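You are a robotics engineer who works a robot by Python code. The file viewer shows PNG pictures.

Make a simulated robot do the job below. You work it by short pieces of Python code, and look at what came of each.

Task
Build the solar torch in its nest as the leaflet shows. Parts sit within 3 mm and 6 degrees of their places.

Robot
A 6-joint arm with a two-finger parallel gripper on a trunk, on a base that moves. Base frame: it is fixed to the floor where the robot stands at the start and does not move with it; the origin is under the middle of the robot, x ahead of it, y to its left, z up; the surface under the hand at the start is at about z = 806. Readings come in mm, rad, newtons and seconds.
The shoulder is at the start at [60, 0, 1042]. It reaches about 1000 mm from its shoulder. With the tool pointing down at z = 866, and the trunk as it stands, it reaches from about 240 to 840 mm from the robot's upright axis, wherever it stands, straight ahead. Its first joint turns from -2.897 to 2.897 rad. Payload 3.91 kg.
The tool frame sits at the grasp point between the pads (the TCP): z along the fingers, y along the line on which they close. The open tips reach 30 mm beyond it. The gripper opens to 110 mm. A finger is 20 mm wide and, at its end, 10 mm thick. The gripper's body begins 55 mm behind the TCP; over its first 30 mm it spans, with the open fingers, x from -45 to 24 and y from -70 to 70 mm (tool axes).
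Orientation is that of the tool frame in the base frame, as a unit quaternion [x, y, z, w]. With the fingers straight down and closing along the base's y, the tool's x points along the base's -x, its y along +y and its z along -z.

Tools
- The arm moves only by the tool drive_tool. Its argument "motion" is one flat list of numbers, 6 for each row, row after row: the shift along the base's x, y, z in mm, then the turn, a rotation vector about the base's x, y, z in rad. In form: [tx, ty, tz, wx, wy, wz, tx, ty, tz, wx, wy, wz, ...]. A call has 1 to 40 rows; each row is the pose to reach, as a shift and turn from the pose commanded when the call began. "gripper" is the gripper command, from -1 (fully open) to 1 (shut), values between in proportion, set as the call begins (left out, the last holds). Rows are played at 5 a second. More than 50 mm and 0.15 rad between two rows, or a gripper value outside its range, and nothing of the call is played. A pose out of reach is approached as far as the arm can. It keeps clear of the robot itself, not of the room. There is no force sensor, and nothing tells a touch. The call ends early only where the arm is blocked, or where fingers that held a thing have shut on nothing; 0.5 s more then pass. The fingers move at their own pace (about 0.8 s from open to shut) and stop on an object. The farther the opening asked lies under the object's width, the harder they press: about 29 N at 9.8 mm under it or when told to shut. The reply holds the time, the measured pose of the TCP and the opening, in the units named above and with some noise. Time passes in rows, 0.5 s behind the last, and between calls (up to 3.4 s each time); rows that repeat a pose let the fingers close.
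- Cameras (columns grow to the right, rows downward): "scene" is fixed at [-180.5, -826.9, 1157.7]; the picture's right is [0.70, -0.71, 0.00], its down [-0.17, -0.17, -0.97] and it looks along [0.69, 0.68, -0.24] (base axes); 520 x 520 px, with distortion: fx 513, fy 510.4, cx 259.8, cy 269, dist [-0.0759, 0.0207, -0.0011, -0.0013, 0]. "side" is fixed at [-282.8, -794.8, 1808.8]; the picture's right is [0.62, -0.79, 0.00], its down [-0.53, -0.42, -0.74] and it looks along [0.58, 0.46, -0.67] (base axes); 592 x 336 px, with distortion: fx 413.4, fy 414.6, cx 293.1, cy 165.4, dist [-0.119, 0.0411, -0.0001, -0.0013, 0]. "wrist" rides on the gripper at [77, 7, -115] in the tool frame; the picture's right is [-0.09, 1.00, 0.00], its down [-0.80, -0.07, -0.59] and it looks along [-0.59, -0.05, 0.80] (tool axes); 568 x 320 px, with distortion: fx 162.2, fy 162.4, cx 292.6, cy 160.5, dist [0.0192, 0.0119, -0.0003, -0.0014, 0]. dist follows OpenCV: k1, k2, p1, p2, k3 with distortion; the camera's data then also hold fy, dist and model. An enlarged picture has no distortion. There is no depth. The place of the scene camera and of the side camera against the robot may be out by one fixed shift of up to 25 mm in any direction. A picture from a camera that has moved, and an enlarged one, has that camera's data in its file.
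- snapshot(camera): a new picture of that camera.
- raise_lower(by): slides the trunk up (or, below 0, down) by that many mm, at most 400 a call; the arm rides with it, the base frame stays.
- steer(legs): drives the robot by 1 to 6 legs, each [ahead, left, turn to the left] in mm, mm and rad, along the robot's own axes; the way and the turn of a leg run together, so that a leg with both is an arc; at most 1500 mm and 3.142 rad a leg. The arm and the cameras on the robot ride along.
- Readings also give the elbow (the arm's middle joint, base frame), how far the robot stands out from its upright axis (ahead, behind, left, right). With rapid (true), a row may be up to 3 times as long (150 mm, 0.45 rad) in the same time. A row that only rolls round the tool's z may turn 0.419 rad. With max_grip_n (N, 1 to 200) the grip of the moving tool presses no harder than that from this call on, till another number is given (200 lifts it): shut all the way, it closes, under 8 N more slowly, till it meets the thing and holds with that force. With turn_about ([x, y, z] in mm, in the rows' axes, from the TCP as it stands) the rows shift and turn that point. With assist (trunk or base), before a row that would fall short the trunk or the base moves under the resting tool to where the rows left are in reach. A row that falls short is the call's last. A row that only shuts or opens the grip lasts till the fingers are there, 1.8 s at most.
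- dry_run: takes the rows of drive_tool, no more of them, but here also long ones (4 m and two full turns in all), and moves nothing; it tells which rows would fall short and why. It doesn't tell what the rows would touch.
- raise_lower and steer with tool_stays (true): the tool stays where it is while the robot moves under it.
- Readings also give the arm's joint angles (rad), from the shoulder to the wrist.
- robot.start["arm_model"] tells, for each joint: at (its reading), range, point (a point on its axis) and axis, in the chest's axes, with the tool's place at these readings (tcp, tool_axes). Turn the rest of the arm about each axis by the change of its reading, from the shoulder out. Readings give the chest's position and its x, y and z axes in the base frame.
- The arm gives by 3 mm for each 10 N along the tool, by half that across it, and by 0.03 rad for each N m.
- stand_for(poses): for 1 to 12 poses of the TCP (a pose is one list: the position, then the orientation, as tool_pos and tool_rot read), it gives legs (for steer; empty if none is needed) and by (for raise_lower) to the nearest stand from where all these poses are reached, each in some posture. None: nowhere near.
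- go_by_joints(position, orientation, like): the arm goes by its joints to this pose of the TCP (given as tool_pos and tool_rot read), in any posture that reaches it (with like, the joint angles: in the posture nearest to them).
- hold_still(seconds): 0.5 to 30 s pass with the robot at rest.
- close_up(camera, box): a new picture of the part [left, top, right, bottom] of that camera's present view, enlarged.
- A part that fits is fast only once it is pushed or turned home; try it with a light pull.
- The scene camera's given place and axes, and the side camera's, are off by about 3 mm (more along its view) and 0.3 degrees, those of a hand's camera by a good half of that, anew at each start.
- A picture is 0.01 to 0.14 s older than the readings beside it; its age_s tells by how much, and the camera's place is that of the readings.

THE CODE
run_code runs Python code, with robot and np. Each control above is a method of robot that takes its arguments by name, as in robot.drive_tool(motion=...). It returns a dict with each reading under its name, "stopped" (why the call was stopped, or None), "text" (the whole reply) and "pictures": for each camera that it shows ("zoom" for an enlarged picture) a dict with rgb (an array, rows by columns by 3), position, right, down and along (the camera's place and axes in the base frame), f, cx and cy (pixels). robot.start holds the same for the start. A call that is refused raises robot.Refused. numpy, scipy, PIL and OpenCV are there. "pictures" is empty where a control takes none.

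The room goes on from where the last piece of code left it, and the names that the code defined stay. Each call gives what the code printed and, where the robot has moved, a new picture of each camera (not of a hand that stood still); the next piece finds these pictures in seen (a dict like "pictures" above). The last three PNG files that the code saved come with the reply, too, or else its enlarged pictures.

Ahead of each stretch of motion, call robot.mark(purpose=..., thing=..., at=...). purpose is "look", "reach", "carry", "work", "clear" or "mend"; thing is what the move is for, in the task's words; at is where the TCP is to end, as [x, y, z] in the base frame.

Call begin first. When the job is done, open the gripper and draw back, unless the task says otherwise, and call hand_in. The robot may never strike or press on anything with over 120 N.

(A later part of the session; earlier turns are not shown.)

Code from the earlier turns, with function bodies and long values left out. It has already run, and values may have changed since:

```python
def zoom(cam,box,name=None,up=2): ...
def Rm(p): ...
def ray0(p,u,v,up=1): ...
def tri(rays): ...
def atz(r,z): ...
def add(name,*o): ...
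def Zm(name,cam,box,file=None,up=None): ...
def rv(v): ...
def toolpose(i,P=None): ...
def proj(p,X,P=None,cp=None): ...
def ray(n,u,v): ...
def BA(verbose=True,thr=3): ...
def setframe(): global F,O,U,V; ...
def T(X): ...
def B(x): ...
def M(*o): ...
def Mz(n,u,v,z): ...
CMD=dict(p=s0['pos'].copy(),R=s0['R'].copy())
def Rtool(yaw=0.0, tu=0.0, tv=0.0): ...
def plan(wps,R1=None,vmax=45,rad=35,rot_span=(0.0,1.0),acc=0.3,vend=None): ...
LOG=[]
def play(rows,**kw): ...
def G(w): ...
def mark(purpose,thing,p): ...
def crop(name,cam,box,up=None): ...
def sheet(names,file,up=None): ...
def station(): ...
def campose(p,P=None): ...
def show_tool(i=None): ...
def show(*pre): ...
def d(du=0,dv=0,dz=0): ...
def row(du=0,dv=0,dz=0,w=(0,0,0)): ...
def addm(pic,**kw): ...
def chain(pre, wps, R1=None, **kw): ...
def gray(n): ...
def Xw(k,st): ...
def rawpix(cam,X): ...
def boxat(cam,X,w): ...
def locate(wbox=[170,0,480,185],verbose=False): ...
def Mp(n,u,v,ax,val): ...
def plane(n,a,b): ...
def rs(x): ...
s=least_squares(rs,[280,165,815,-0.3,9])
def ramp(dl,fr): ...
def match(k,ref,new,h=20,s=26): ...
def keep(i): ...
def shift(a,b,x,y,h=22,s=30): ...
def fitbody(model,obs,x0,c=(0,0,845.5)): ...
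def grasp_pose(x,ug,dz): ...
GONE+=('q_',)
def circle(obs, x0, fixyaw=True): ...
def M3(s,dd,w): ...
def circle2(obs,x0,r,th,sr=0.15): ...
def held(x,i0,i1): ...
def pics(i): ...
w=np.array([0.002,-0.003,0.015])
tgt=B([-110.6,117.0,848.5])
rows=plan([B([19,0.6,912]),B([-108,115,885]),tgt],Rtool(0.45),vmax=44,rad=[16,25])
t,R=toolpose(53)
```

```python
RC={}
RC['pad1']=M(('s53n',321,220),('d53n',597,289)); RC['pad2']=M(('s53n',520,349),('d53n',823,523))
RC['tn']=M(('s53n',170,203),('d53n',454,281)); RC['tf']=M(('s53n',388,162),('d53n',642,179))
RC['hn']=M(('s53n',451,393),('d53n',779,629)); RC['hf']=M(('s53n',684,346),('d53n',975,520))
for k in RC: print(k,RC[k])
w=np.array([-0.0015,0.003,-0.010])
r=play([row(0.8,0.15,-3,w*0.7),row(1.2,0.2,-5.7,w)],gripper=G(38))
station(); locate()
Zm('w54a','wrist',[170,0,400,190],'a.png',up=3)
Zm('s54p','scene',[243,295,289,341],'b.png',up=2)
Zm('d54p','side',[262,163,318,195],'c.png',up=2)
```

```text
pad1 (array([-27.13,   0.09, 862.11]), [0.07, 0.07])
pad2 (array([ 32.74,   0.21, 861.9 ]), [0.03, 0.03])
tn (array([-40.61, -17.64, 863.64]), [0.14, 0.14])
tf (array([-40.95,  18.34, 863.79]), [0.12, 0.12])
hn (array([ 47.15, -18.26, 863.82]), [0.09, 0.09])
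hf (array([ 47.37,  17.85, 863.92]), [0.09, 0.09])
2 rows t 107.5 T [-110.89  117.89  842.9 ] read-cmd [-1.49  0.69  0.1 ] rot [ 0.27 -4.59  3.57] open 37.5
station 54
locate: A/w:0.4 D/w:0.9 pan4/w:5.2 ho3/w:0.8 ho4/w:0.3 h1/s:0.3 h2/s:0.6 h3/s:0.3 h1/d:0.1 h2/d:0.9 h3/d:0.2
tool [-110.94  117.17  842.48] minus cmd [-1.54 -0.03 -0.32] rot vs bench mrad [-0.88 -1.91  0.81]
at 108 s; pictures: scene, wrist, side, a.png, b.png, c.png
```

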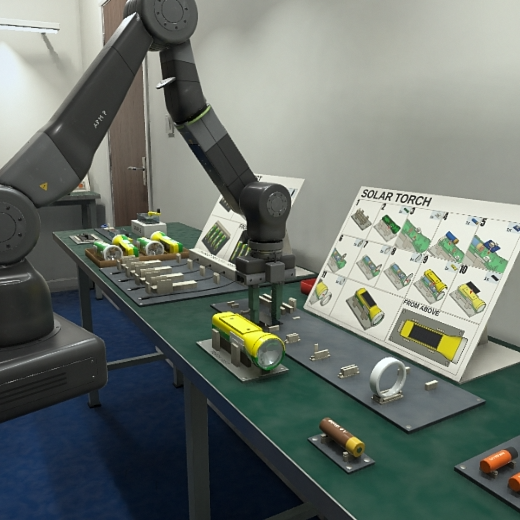

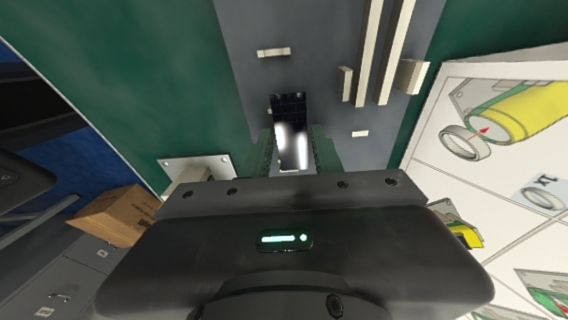

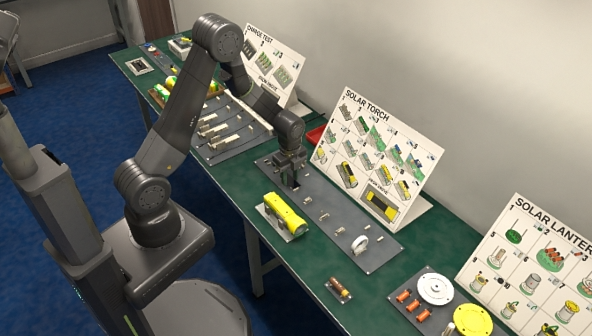

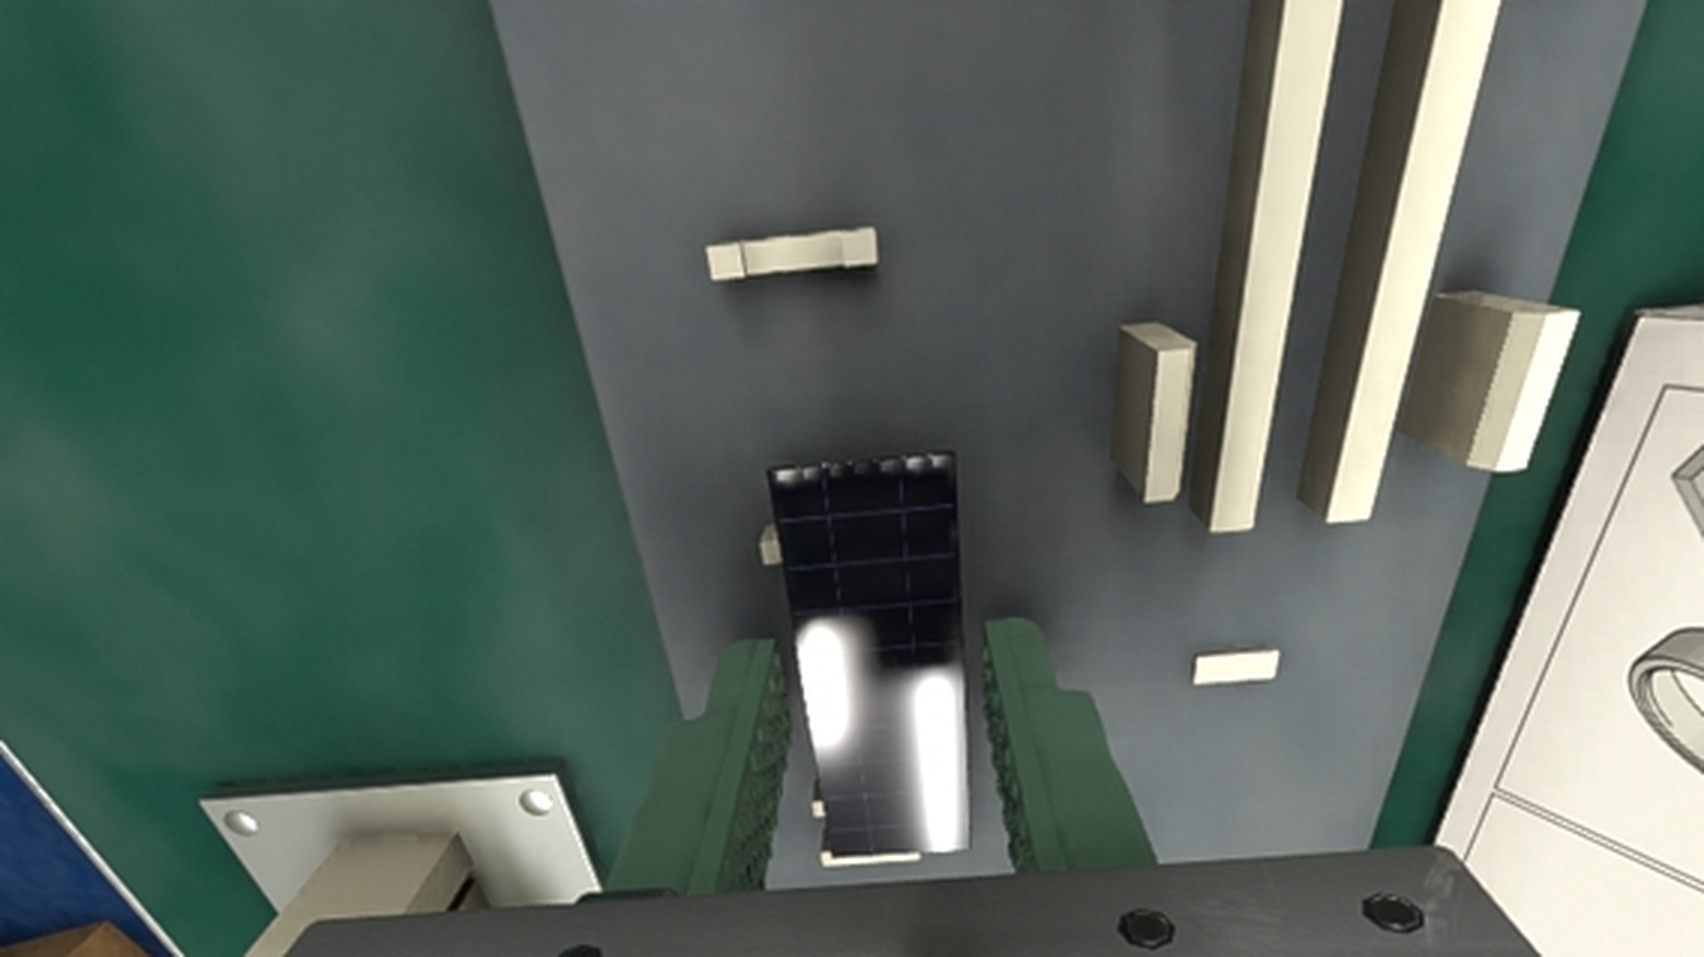

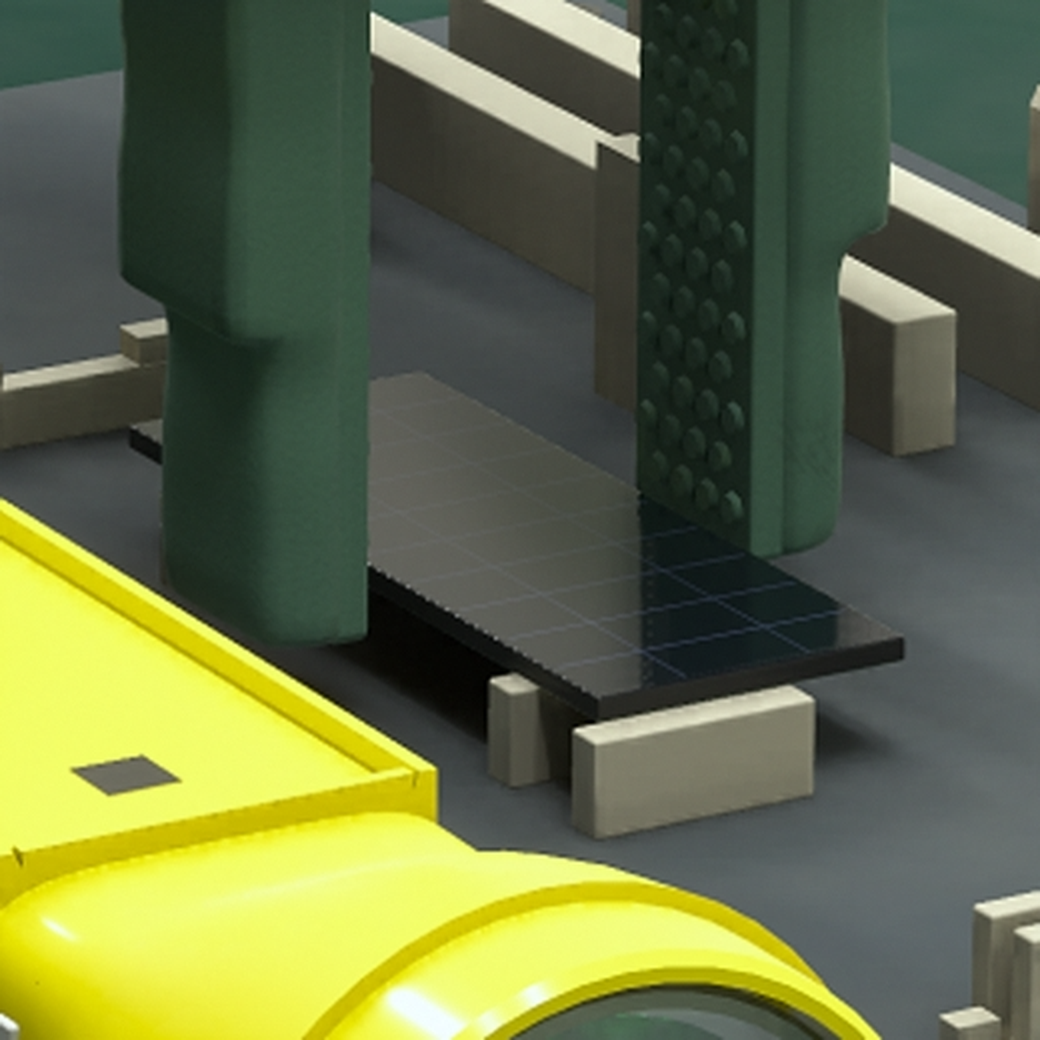

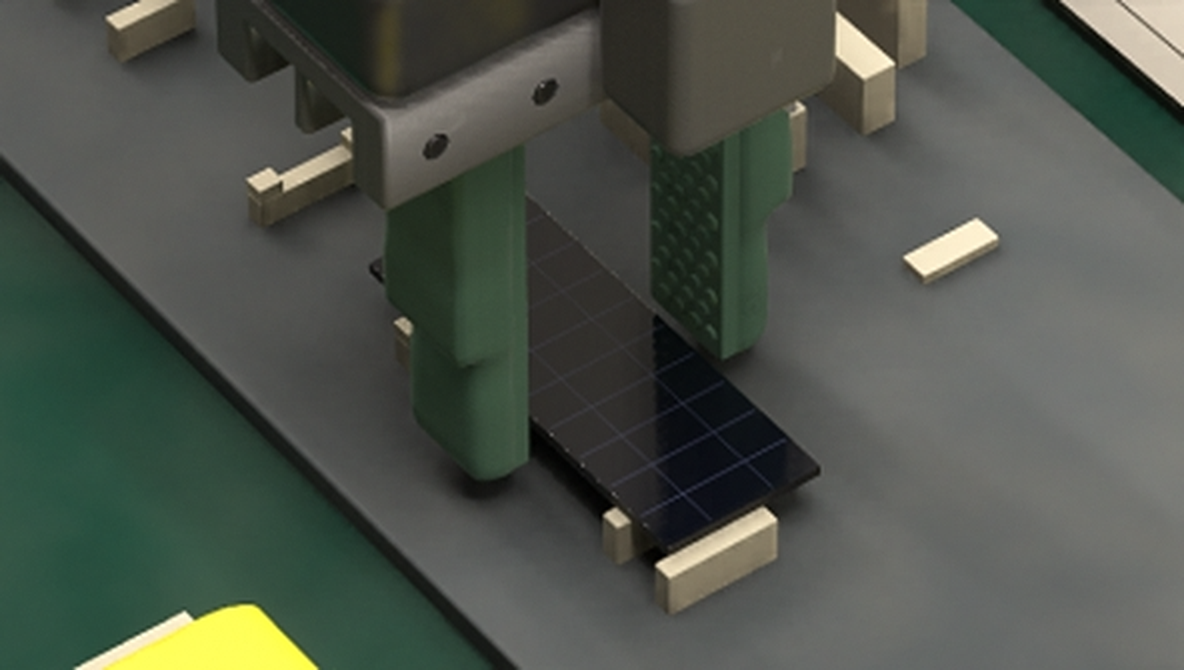

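```python
r=play([row(0.1,-0.3,0.6)]*4,gripper=G(24),max_grip_n=10)
station(); locate()
Zm('w55a','wrist',[170,0,400,190],'a.png',up=3)
Zm('s55p','scene',[243,295,289,341],'b.png',up=2)
Zm('d55p','side',[262,163,318,195],'c.png',up=2)
print([shift('s54p','s55p',*p) for p in [(900,645),(600,705),(135,435)]])
```

```text
4 rows t 109.3 T [-110.62  116.51  843.4 ] read-cmd [-1.32 -0.39  0.  ] rot [-5.7  -2.52  4.79] open 30.4
station 55
locate: A/w:0.5 D/w:0.8 pan2/w:20.7 pan4/w:4.8 ho4/w:0.5 h1/s:0.4 h2/s:0.3 h3/s:0.6 h1/d:0.4 h2/d:0.5 h3/d:0.2
tool [-109.75  116.84  843.48] minus cmd [-0.45 -0.06  0.08] rot vs bench mrad [-3.46 -1.03 -0.06]
[(-6, 1, 0.99), (-4, 1, 0.96), (-3, -1, 0.96)]
at 109 s; pictures: scene, wrist, side, a.png, b.png, c.png
```

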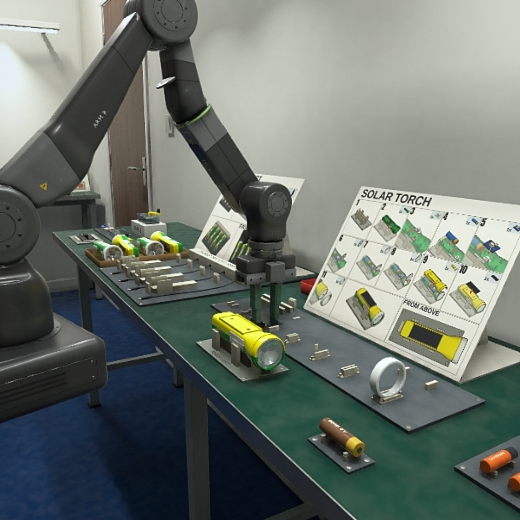

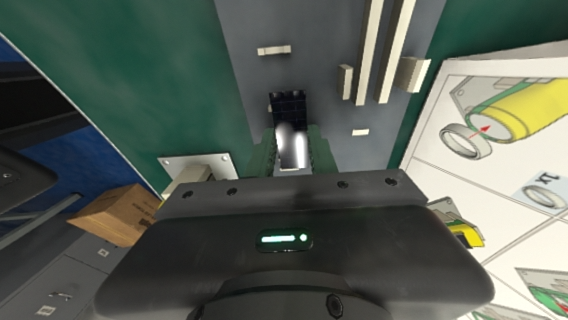

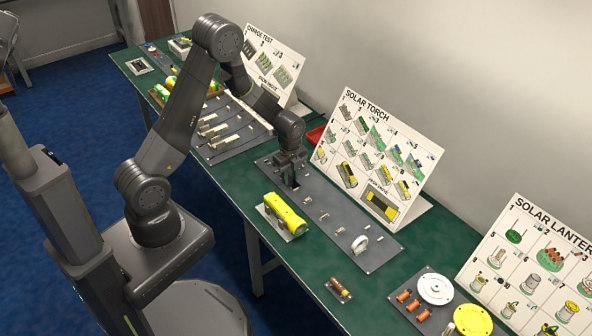

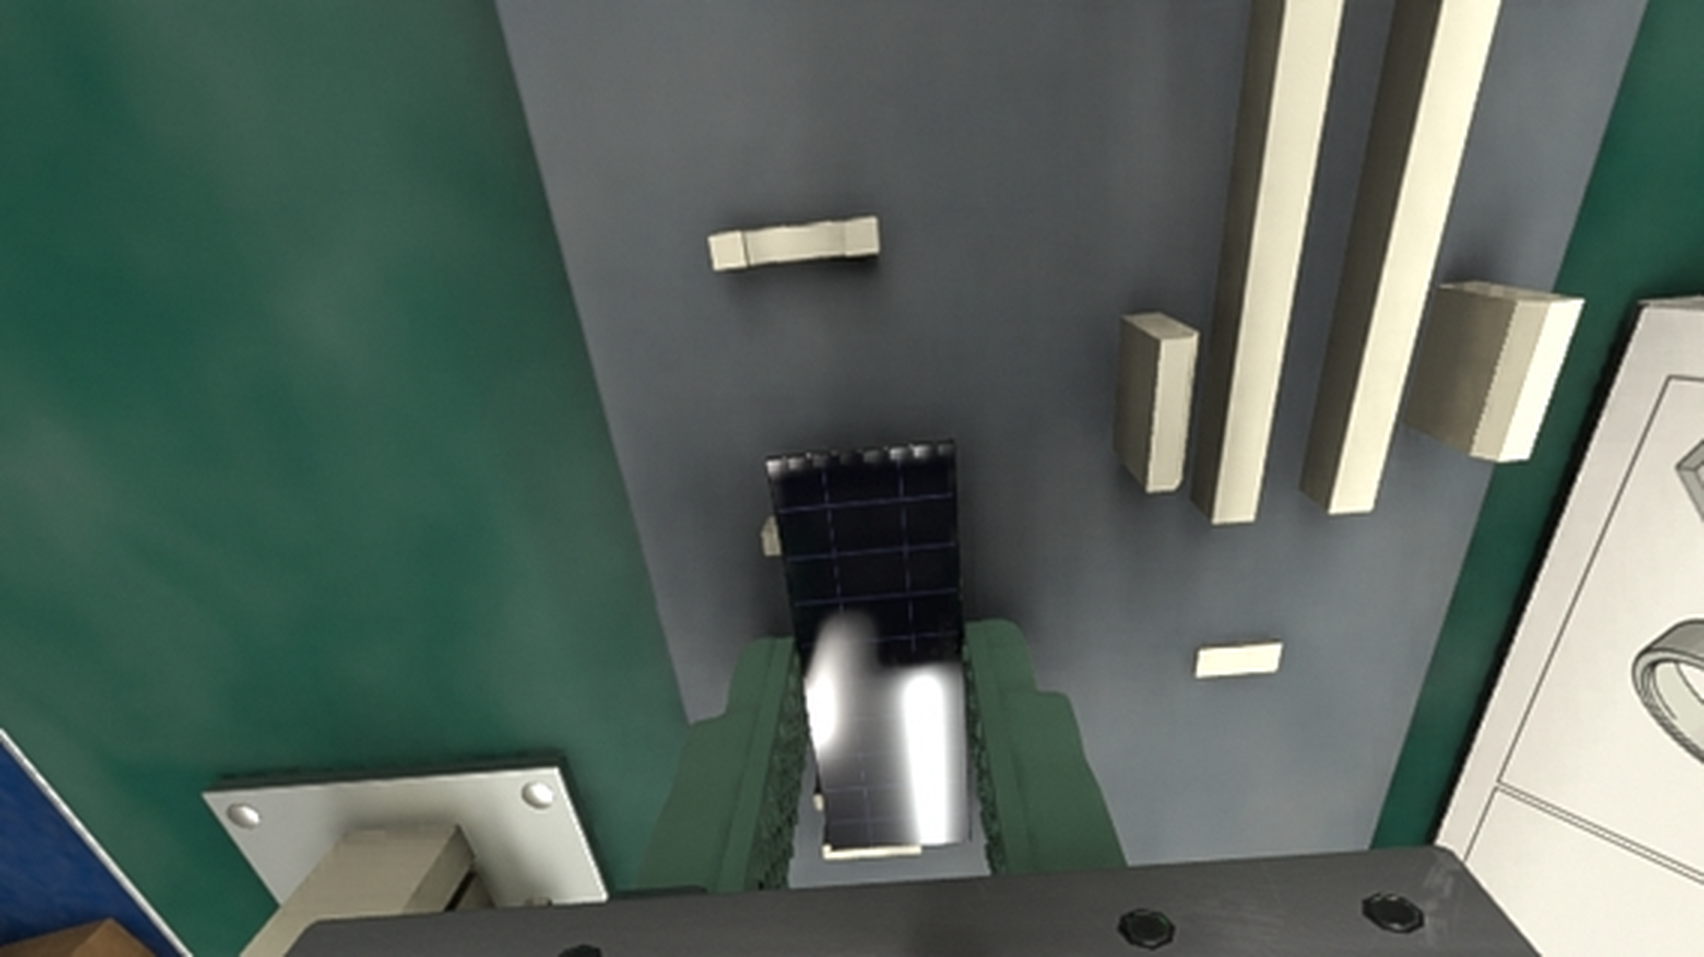

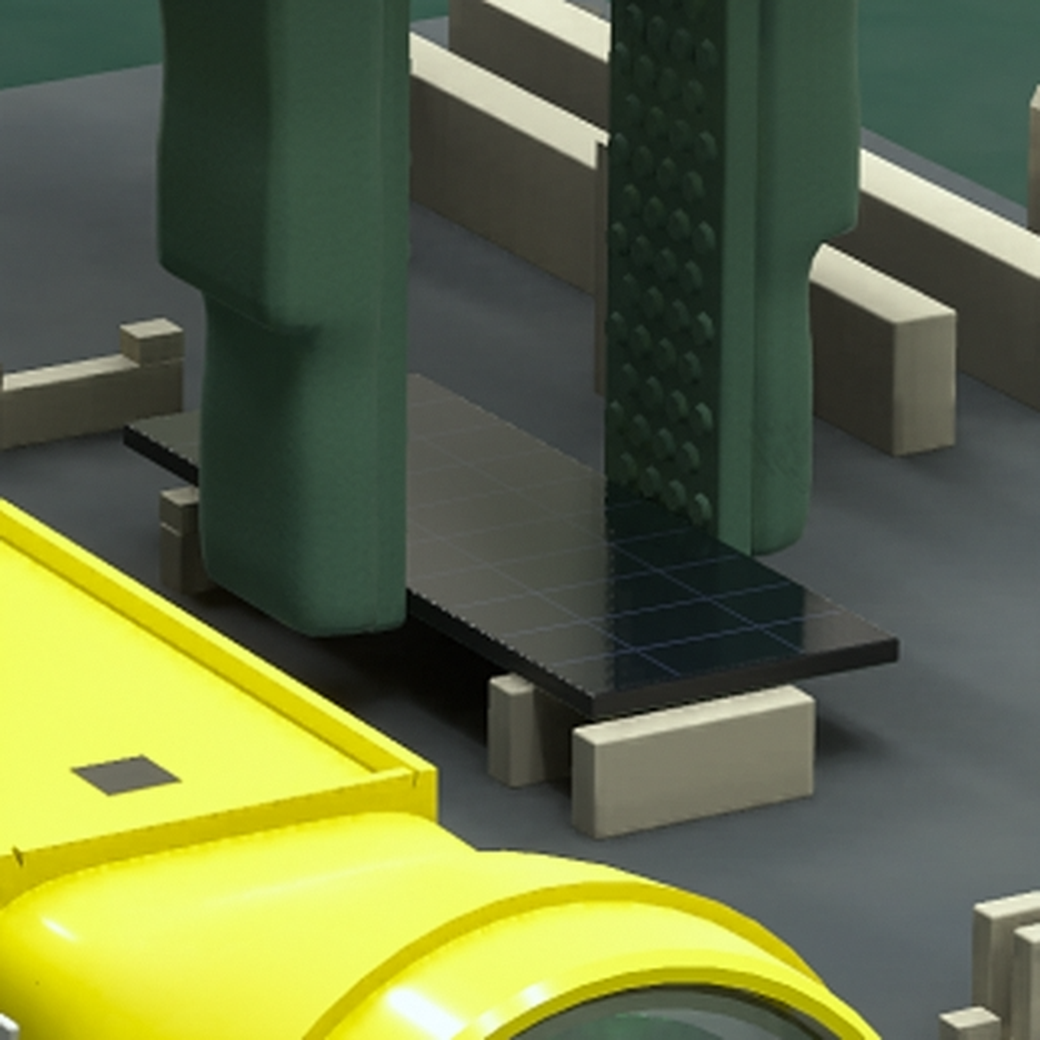

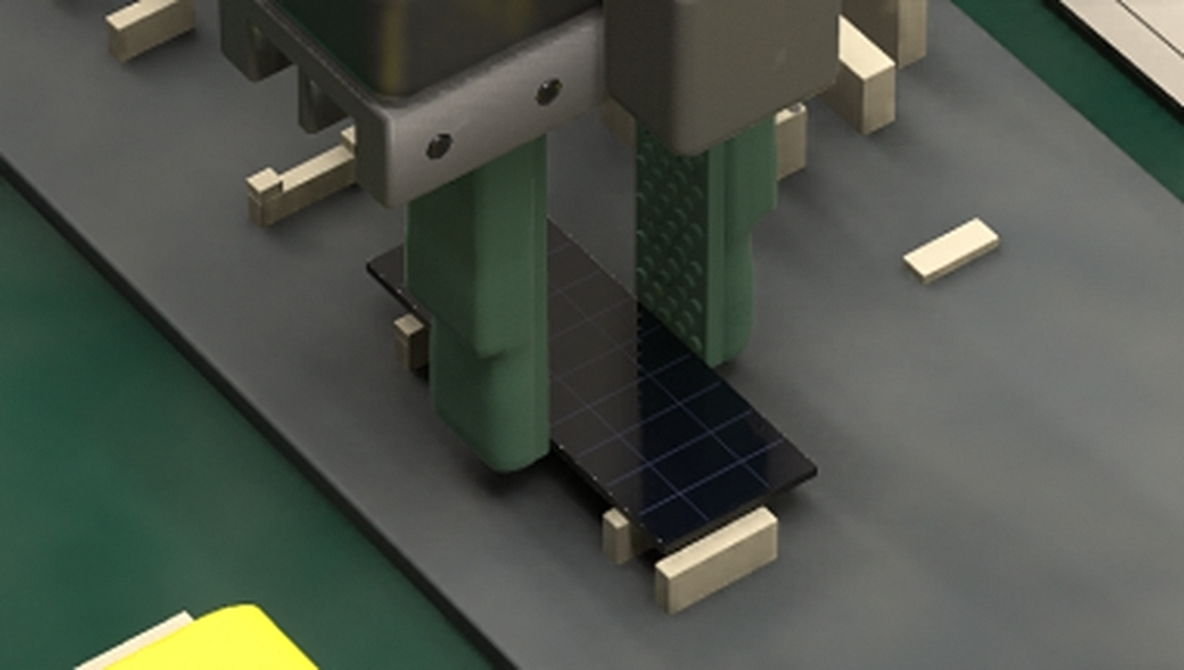

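```python
for k in range(3):
    s=robot.snapshot(camera='wrist'); print(s['clock'],s['opening'])
print([(x['clock'],x['opening']) for x in LOG])
```

```text
Traceback (most recent call last):
  File "code99", line 2, in <module>
    s=robot.snapshot(camera='wrist'); print(s['clock'],s['opening'])
                                            ~^^^^^^^^^
KeyError: 'clock'
at 109 s; pictures: none, as the robot has not moved
```

```python
print(s.keys()); print(s['text'][:600])
print([(x['clock'],x['opening']) for x in LOG])
print(LOG[-1]['text'][:900])
Zm('w55b','wrist',[170,0,400,190],None,up=3)
print([shift('w55a','w55b',*p) for p in [(770,645),(1000,630),(770,462),(952,445)]])
Zm('w55z','wrist',[262,110,322,144],'a.png',up=2)
```

```text
dict_keys(['stopped', 'text', 'taken', 'pictures'])
taken
[(4.6, 60.2), (6.1, 60.2), (7.2, 39.7), (9.8, 39.7), (10.9, 39.7), (14.2, 51.3), (15.2, 16.6), (16.2, 6.4), (18.9, 6.1), (19.5, 6.1), (20.6, 6.1), (21.1, 6.1), (25.8, 12.2), (27.7, 28.4), (29.3, 16.7), (33.6, 16.7), (35.3, 16.7), (36.1, 16.7), (37.0, 16.7), (37.7, 23.0), (39.8, 22.2), (42.2, 22.9), (44.0, 59.7), (45.2, 39.5), (47.9, 39.5), (49.5, 39.5), (52.6, 53.8), (54.1, 17.5), (55.7, 7.1), (58.3, 7.1), (59.5, 7.1), (60.1, 7.1), (63.2, 47.8), (64.7, 36.7), (67.0, 36.7), (68.5, 36.7), (69.8, 59.5), (72.0, 59.5), (73.3, 47.2), (75.4, 47.2), (76.9, 47.2), (77.7, 60.4), (78.8, 60.4), (81.0, 60.4), (82.0, 47.3), (84.2, 47.3), (84.9, 47.3), (86.1, 47.3), (86.7, 47.7), (87.5, 60.0), (88.6, 60.0), (91.7, 5.5), (94.2, 57.7), (95.3, 57.7), (96.0, 39.5), (98.5, 39.6), (99.6, 39.6), (101.2, 39.6), (102.3, 39.6), (103.0, 39.6), (103.8, 51.8), (106.6, 51.8), (107.5, 37.5), (109.3, 30.4)]
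clock: 109.3
tool_pos: [499.2, -152.2, 843.4]
tool_rot: [0.793, 0.609, -0.002, -0.003]
opening: 30.4
joint angles: [0.194, 0.834, 0.0, 1.667, 0.0, 0.644, 1.641]
elbow: [339.6, -55.5, 1369.0]
joints allow a turn about the tool's z of: [1.396, -4.538]
trunk travel left (down, up): [-457.0, 83.0]
robot x, y, heading: [-1.6, 3.5, 0.002]
stands out: [566.0, 280.0, 280.0, 280.0]
chest position: [1.5, -1.0, 1041.5]
chest axes: [[1.0, 0.0, -0.0011], [0.0, 1.0, 0.0005], [0.0011, -0.0005, 1.0]]
[(0, 0, 1.0), (0, 0, 1.0), (0, 0, 1.0), (0, 0, 1.0)]
at 109 s; pictures: a.png
```

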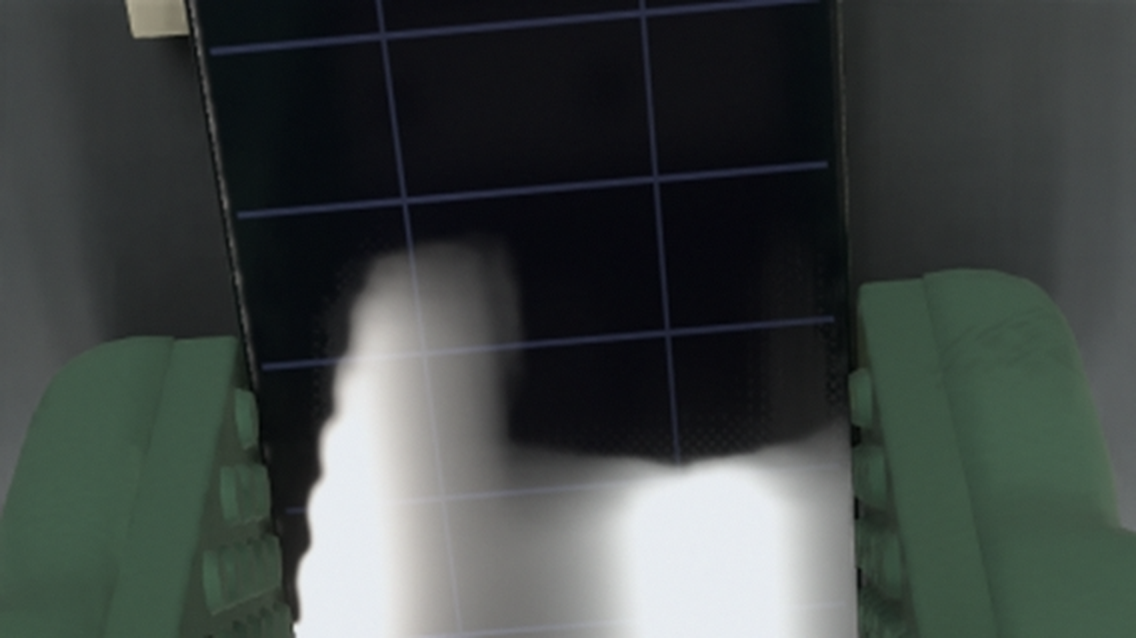

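```python
cs=np.array([Mz('w55a',*uv,816.1) for uv in [(766,457),(956,440),(971,841),(830,847)]]); print(cs,cs.mean(0))
off=cs.mean(0)-T(toolpose(55)[0]); print(off)
GONE=tuple(GONE)+('pan',)
tgt=B([3.0-off[0],0.1-off[1],897.5])
mark('carry','solar panel',B([3.0-off[0],0.1-off[1],894.3]))
p0=T(CMD['p'])
rows=plan([B([p0[0],p0[1],893]),B([3.5,3,918]),tgt],Rtool(-0.1),vmax=40,rad=[35,18])
print(np.round([T(CMD['p']+x[:3]) for x in rows],1))
r=play(rows)
station(); locate()
def ppics(i):
    Zm(f'w{i}a','wrist',[170,0,400,190],None,up=3)
    Zm(f'w{i}r','wrist',[205,80,375,176],'a.png',up=3)
    Zm(f's{i}r','scene',[214,298,268,346],'b.png',up=2)
    Zm(f'd{i}r','side',[258,187,308,222],'c.png',up=2)
ppics(56)
print([shift('w55a','w56a',*p,h=10) for p in [(831,505),(905,498)]])
```

```text
[[-152.4   101.34  816.1 ]
 [-152.3   132.23  816.1 ]
 [ -69.05  132.17  816.1 ]
 [ -70.01  101.06  816.1 ]] [-110.94  116.7   816.1 ]
[ -1.19  -0.15 -27.38]
[[-109.3  116.9  854.5]
 [-107.1  114.7  876.2]
 [ -90.    97.4  896.9]
 [ -64.4   71.5  903. ]
 [ -38.7   45.6  908.6]
 [ -16.6   23.3  913.6]
 [  -0.8    7.   914.1]
 [   3.9    1.   902.7]
 [   4.2    0.2  897.5]]
9 rows t 111.6 T [  4.11  -0.02 898.6 ] read-cmd [-0.08 -0.27  1.1 ] rot [-5.61 -0.74  4.38] open 30.4
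station 56
locate: A/w:0.1 D/w:0.3 es1/w:0.6 es2/w:1.4 p1a/w:23.1 p3a/w:1.3 p3b/w:0.8 h1/s:0.3 h2/s:0.3 h3/s:0.2 h1/d:0.5 h2/d:0.2 h3/d:0.1
tool [  4.49   0.03 898.2 ] minus cmd [ 0.29 -0.22  0.7 ] rot vs bench mrad [-4.05 -1.42  0.86]
[(0, 0, 0.99), (0, 0, 0.99)]
at 112 s; pictures: scene, wrist, side, a.png, b.png, c.png
```

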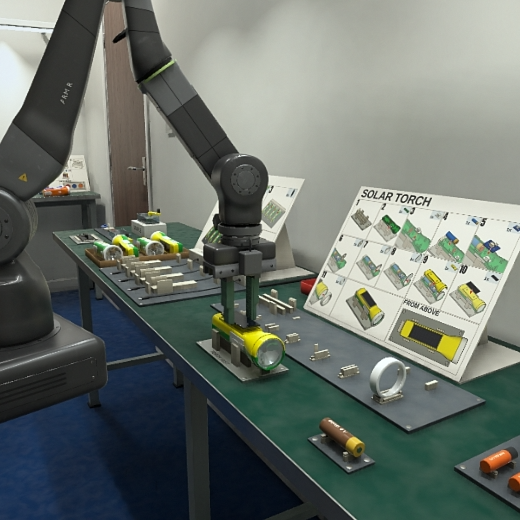

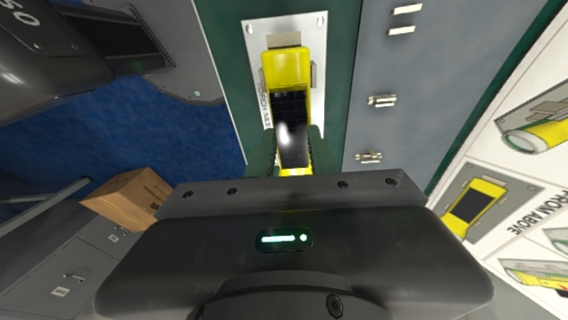

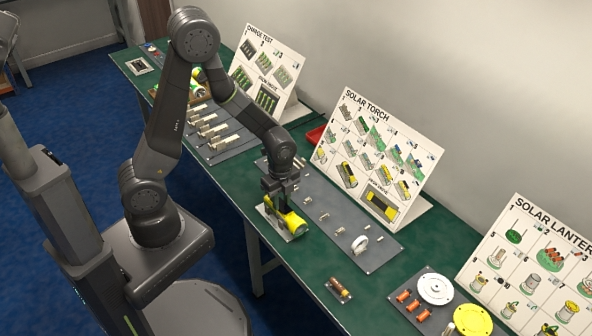

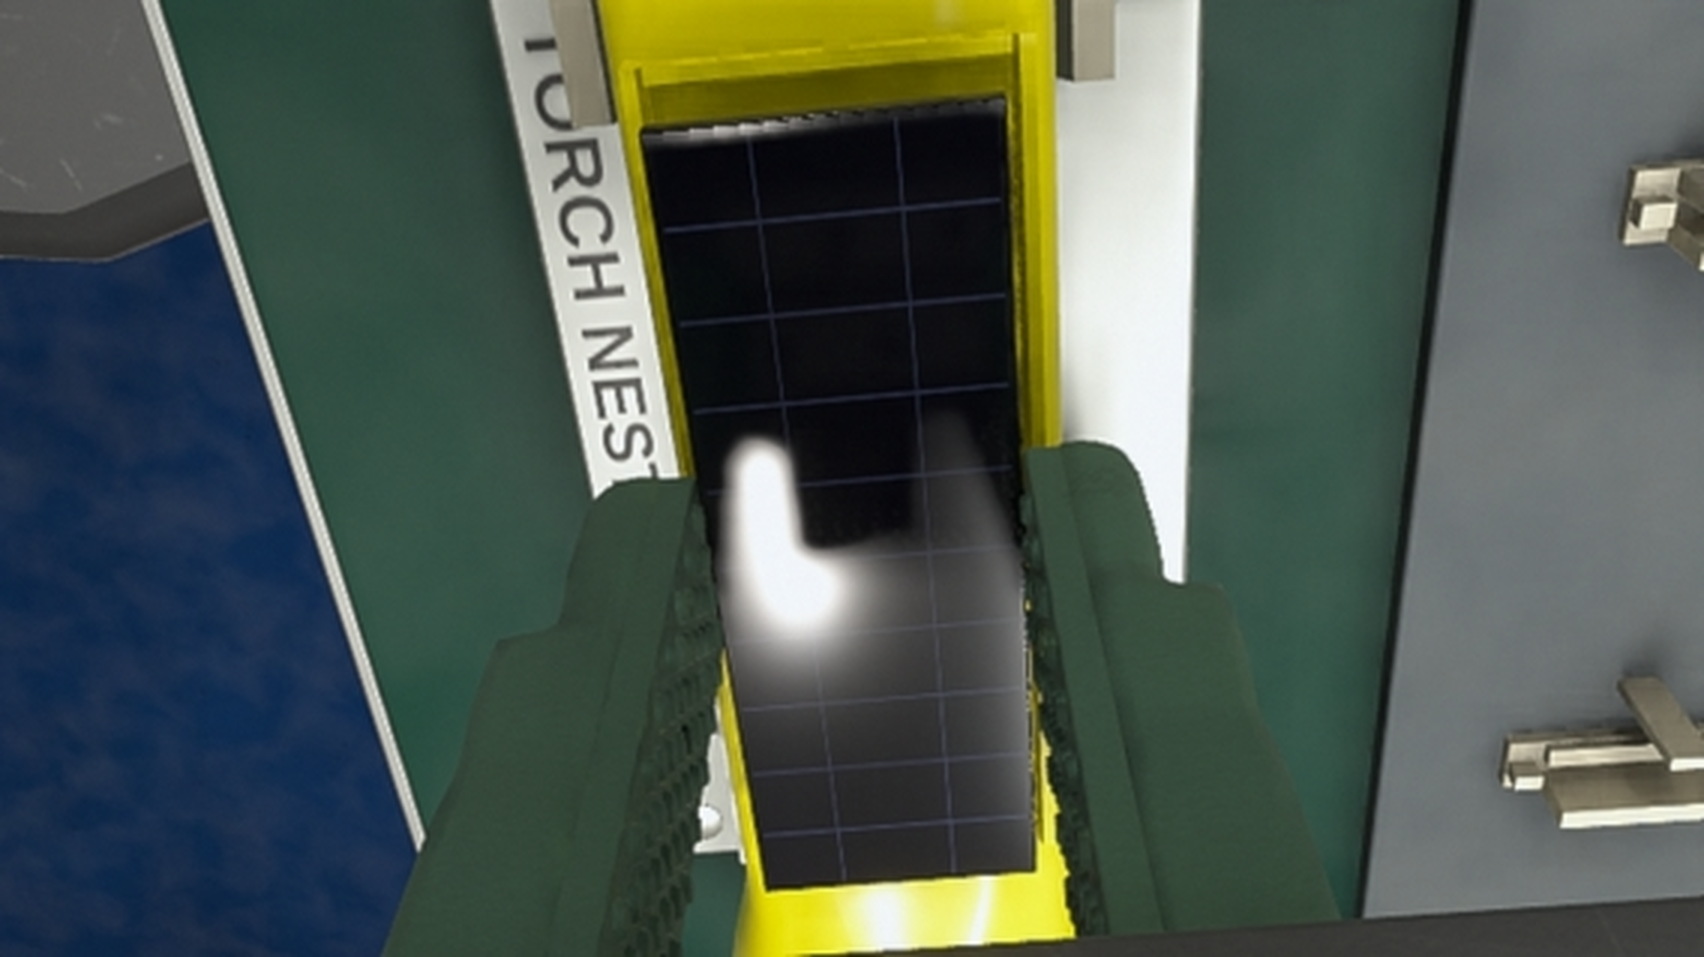

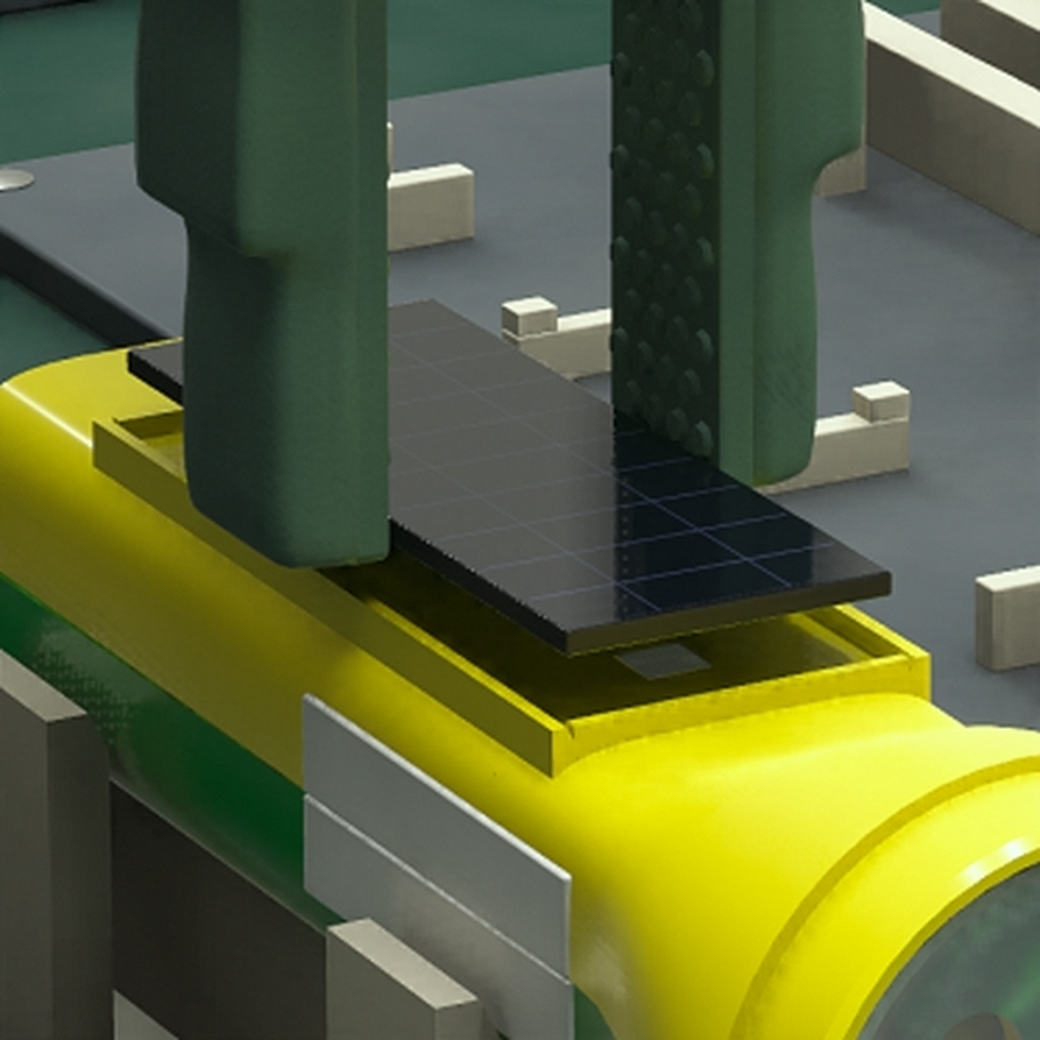

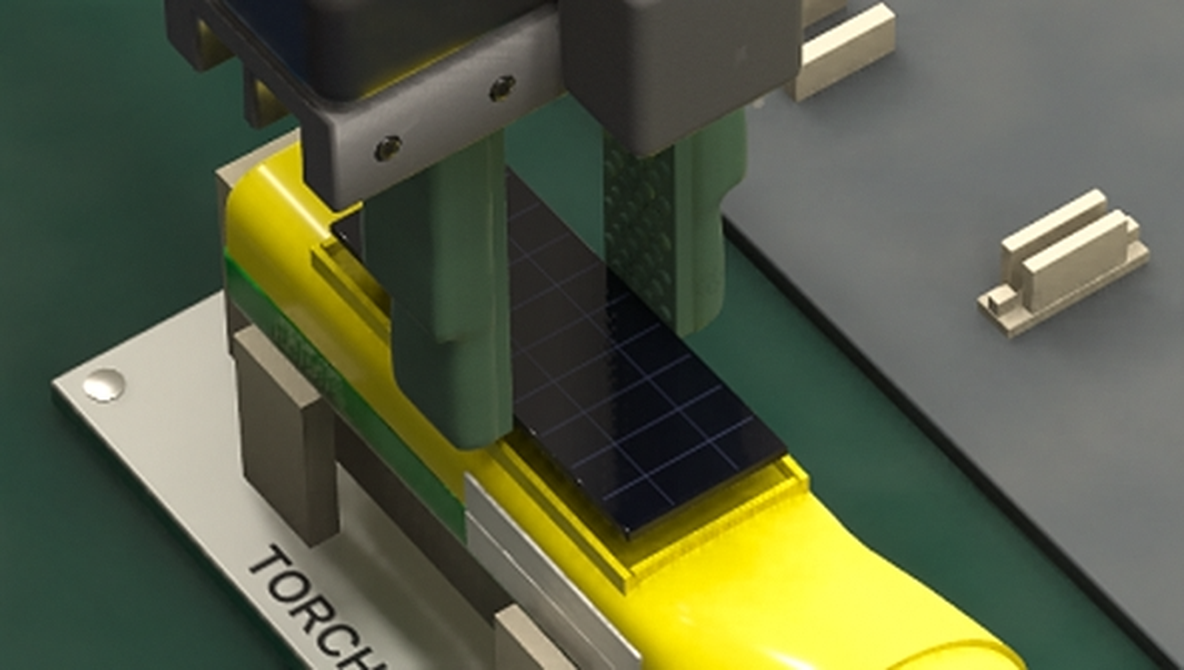

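```python
P_={'tn':M(('s56r',128,349),('d56r',331,225),('w56r',641,128)),'tf':M(('s56r',434,298),('w56r',1004,96)),'hn':M(('s56r',567,631),('d56r',629,532),('w56r',767,890)),'hf':M(('s56r',890,571),('d56r',788,444),('w56r',1035,870))}
R_={'tn':M(('s56r',92,421),('d56r',311,248),('w56r',620,62)),'hn':M(('s56r',552,729),('d56r',626,581)),'hf':M(('s56r',930,655),('d56r',809,476))}
for k in P_: print('panel',k,P_[k])
for k in R_: print('rim',k,R_[k])
print('rim inner tail',Mz('w56r',638,86,863.8),Mz('w56r',1020,52,863.8))
print('rim inner head',Mz('s56r',564,719,863.8),Mz('s56r',906,655,863.8))
print('tip near',M(('s56r',387,556),('d56r',512,433)))
```

```text
panel tn (array([-37.82, -15.45, 870.82]), [0.29, 0.28, 0.14])
panel tf (array([-37.81,  15.09, 870.8 ]), [0.0, 0.0])
panel hn (array([ 44.92, -15.34, 871.39]), [0.12, 0.05, 0.08])
panel hf (array([ 44.88,  15.36, 871.11]), [0.13, 0.26, 0.13])
rim tn (array([-41.5 , -17.4 , 863.31]), [0.22, 0.32, 0.14])
rim hn (array([ 47.7 , -18.19, 864.29]), [0.17, 0.17])
rim hf (array([ 47.04,  18.04, 863.81]), [0.12, 0.12])
rim inner tail [-39.69 -16.14 863.8 ] [-39.56  16.95 863.8 ]
rim inner head [ 45.05 -15.86 863.8 ] [ 46.02  16.16 863.8 ]
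tip near (array([ 15.18, -16.81, 868.66]), [0.06, 0.06])
at 112 s; pictures: none, as the robot has not moved
```

```python
w=np.array([0.003,0.003,-0.004])
r=play([row(-0.35,0.2,-2.2,w),row(-0.45,0.25,-4.0,w)])
station(); locate()
ppics(57)
print([shift('w55a','w57a',*p,h=10) for p in [(831,505),(905,498)]],[shift('s56r','s57r',*p) for p in [(568,880),(306,795)]])
```

```text
2 rows t 112.2 T [  5.07   0.65 895.1 ] read-cmd [1.32 0.16 1.6 ] rot [-1.78 -1.41  2.77] open 30.4
station 57
locate: A/w:0.6 D/w:0.3 es1/w:0.6 es2/w:1.8 es3/w:22.7 es4/w:1.5 p1a/w:10.1 p3a/w:1.2 p3b/w:1.2 h1/s:0.3 h2/s:0.3 h3/s:0.5 h1/d:0.4 h2/d:0.1 h3/d:0.5
tool [  4.31   0.15 895.19] minus cmd [ 0.56 -0.35  1.69] rot vs bench mrad [ 3.56  1.45 -5.85]
[(0, 0, 0.99), (0, 0, 0.99)] [(0, 0, 1.0), (0, 0, 1.0)]
at 112 s; pictures: scene, wrist, side, a.png, b.png, c.png
```

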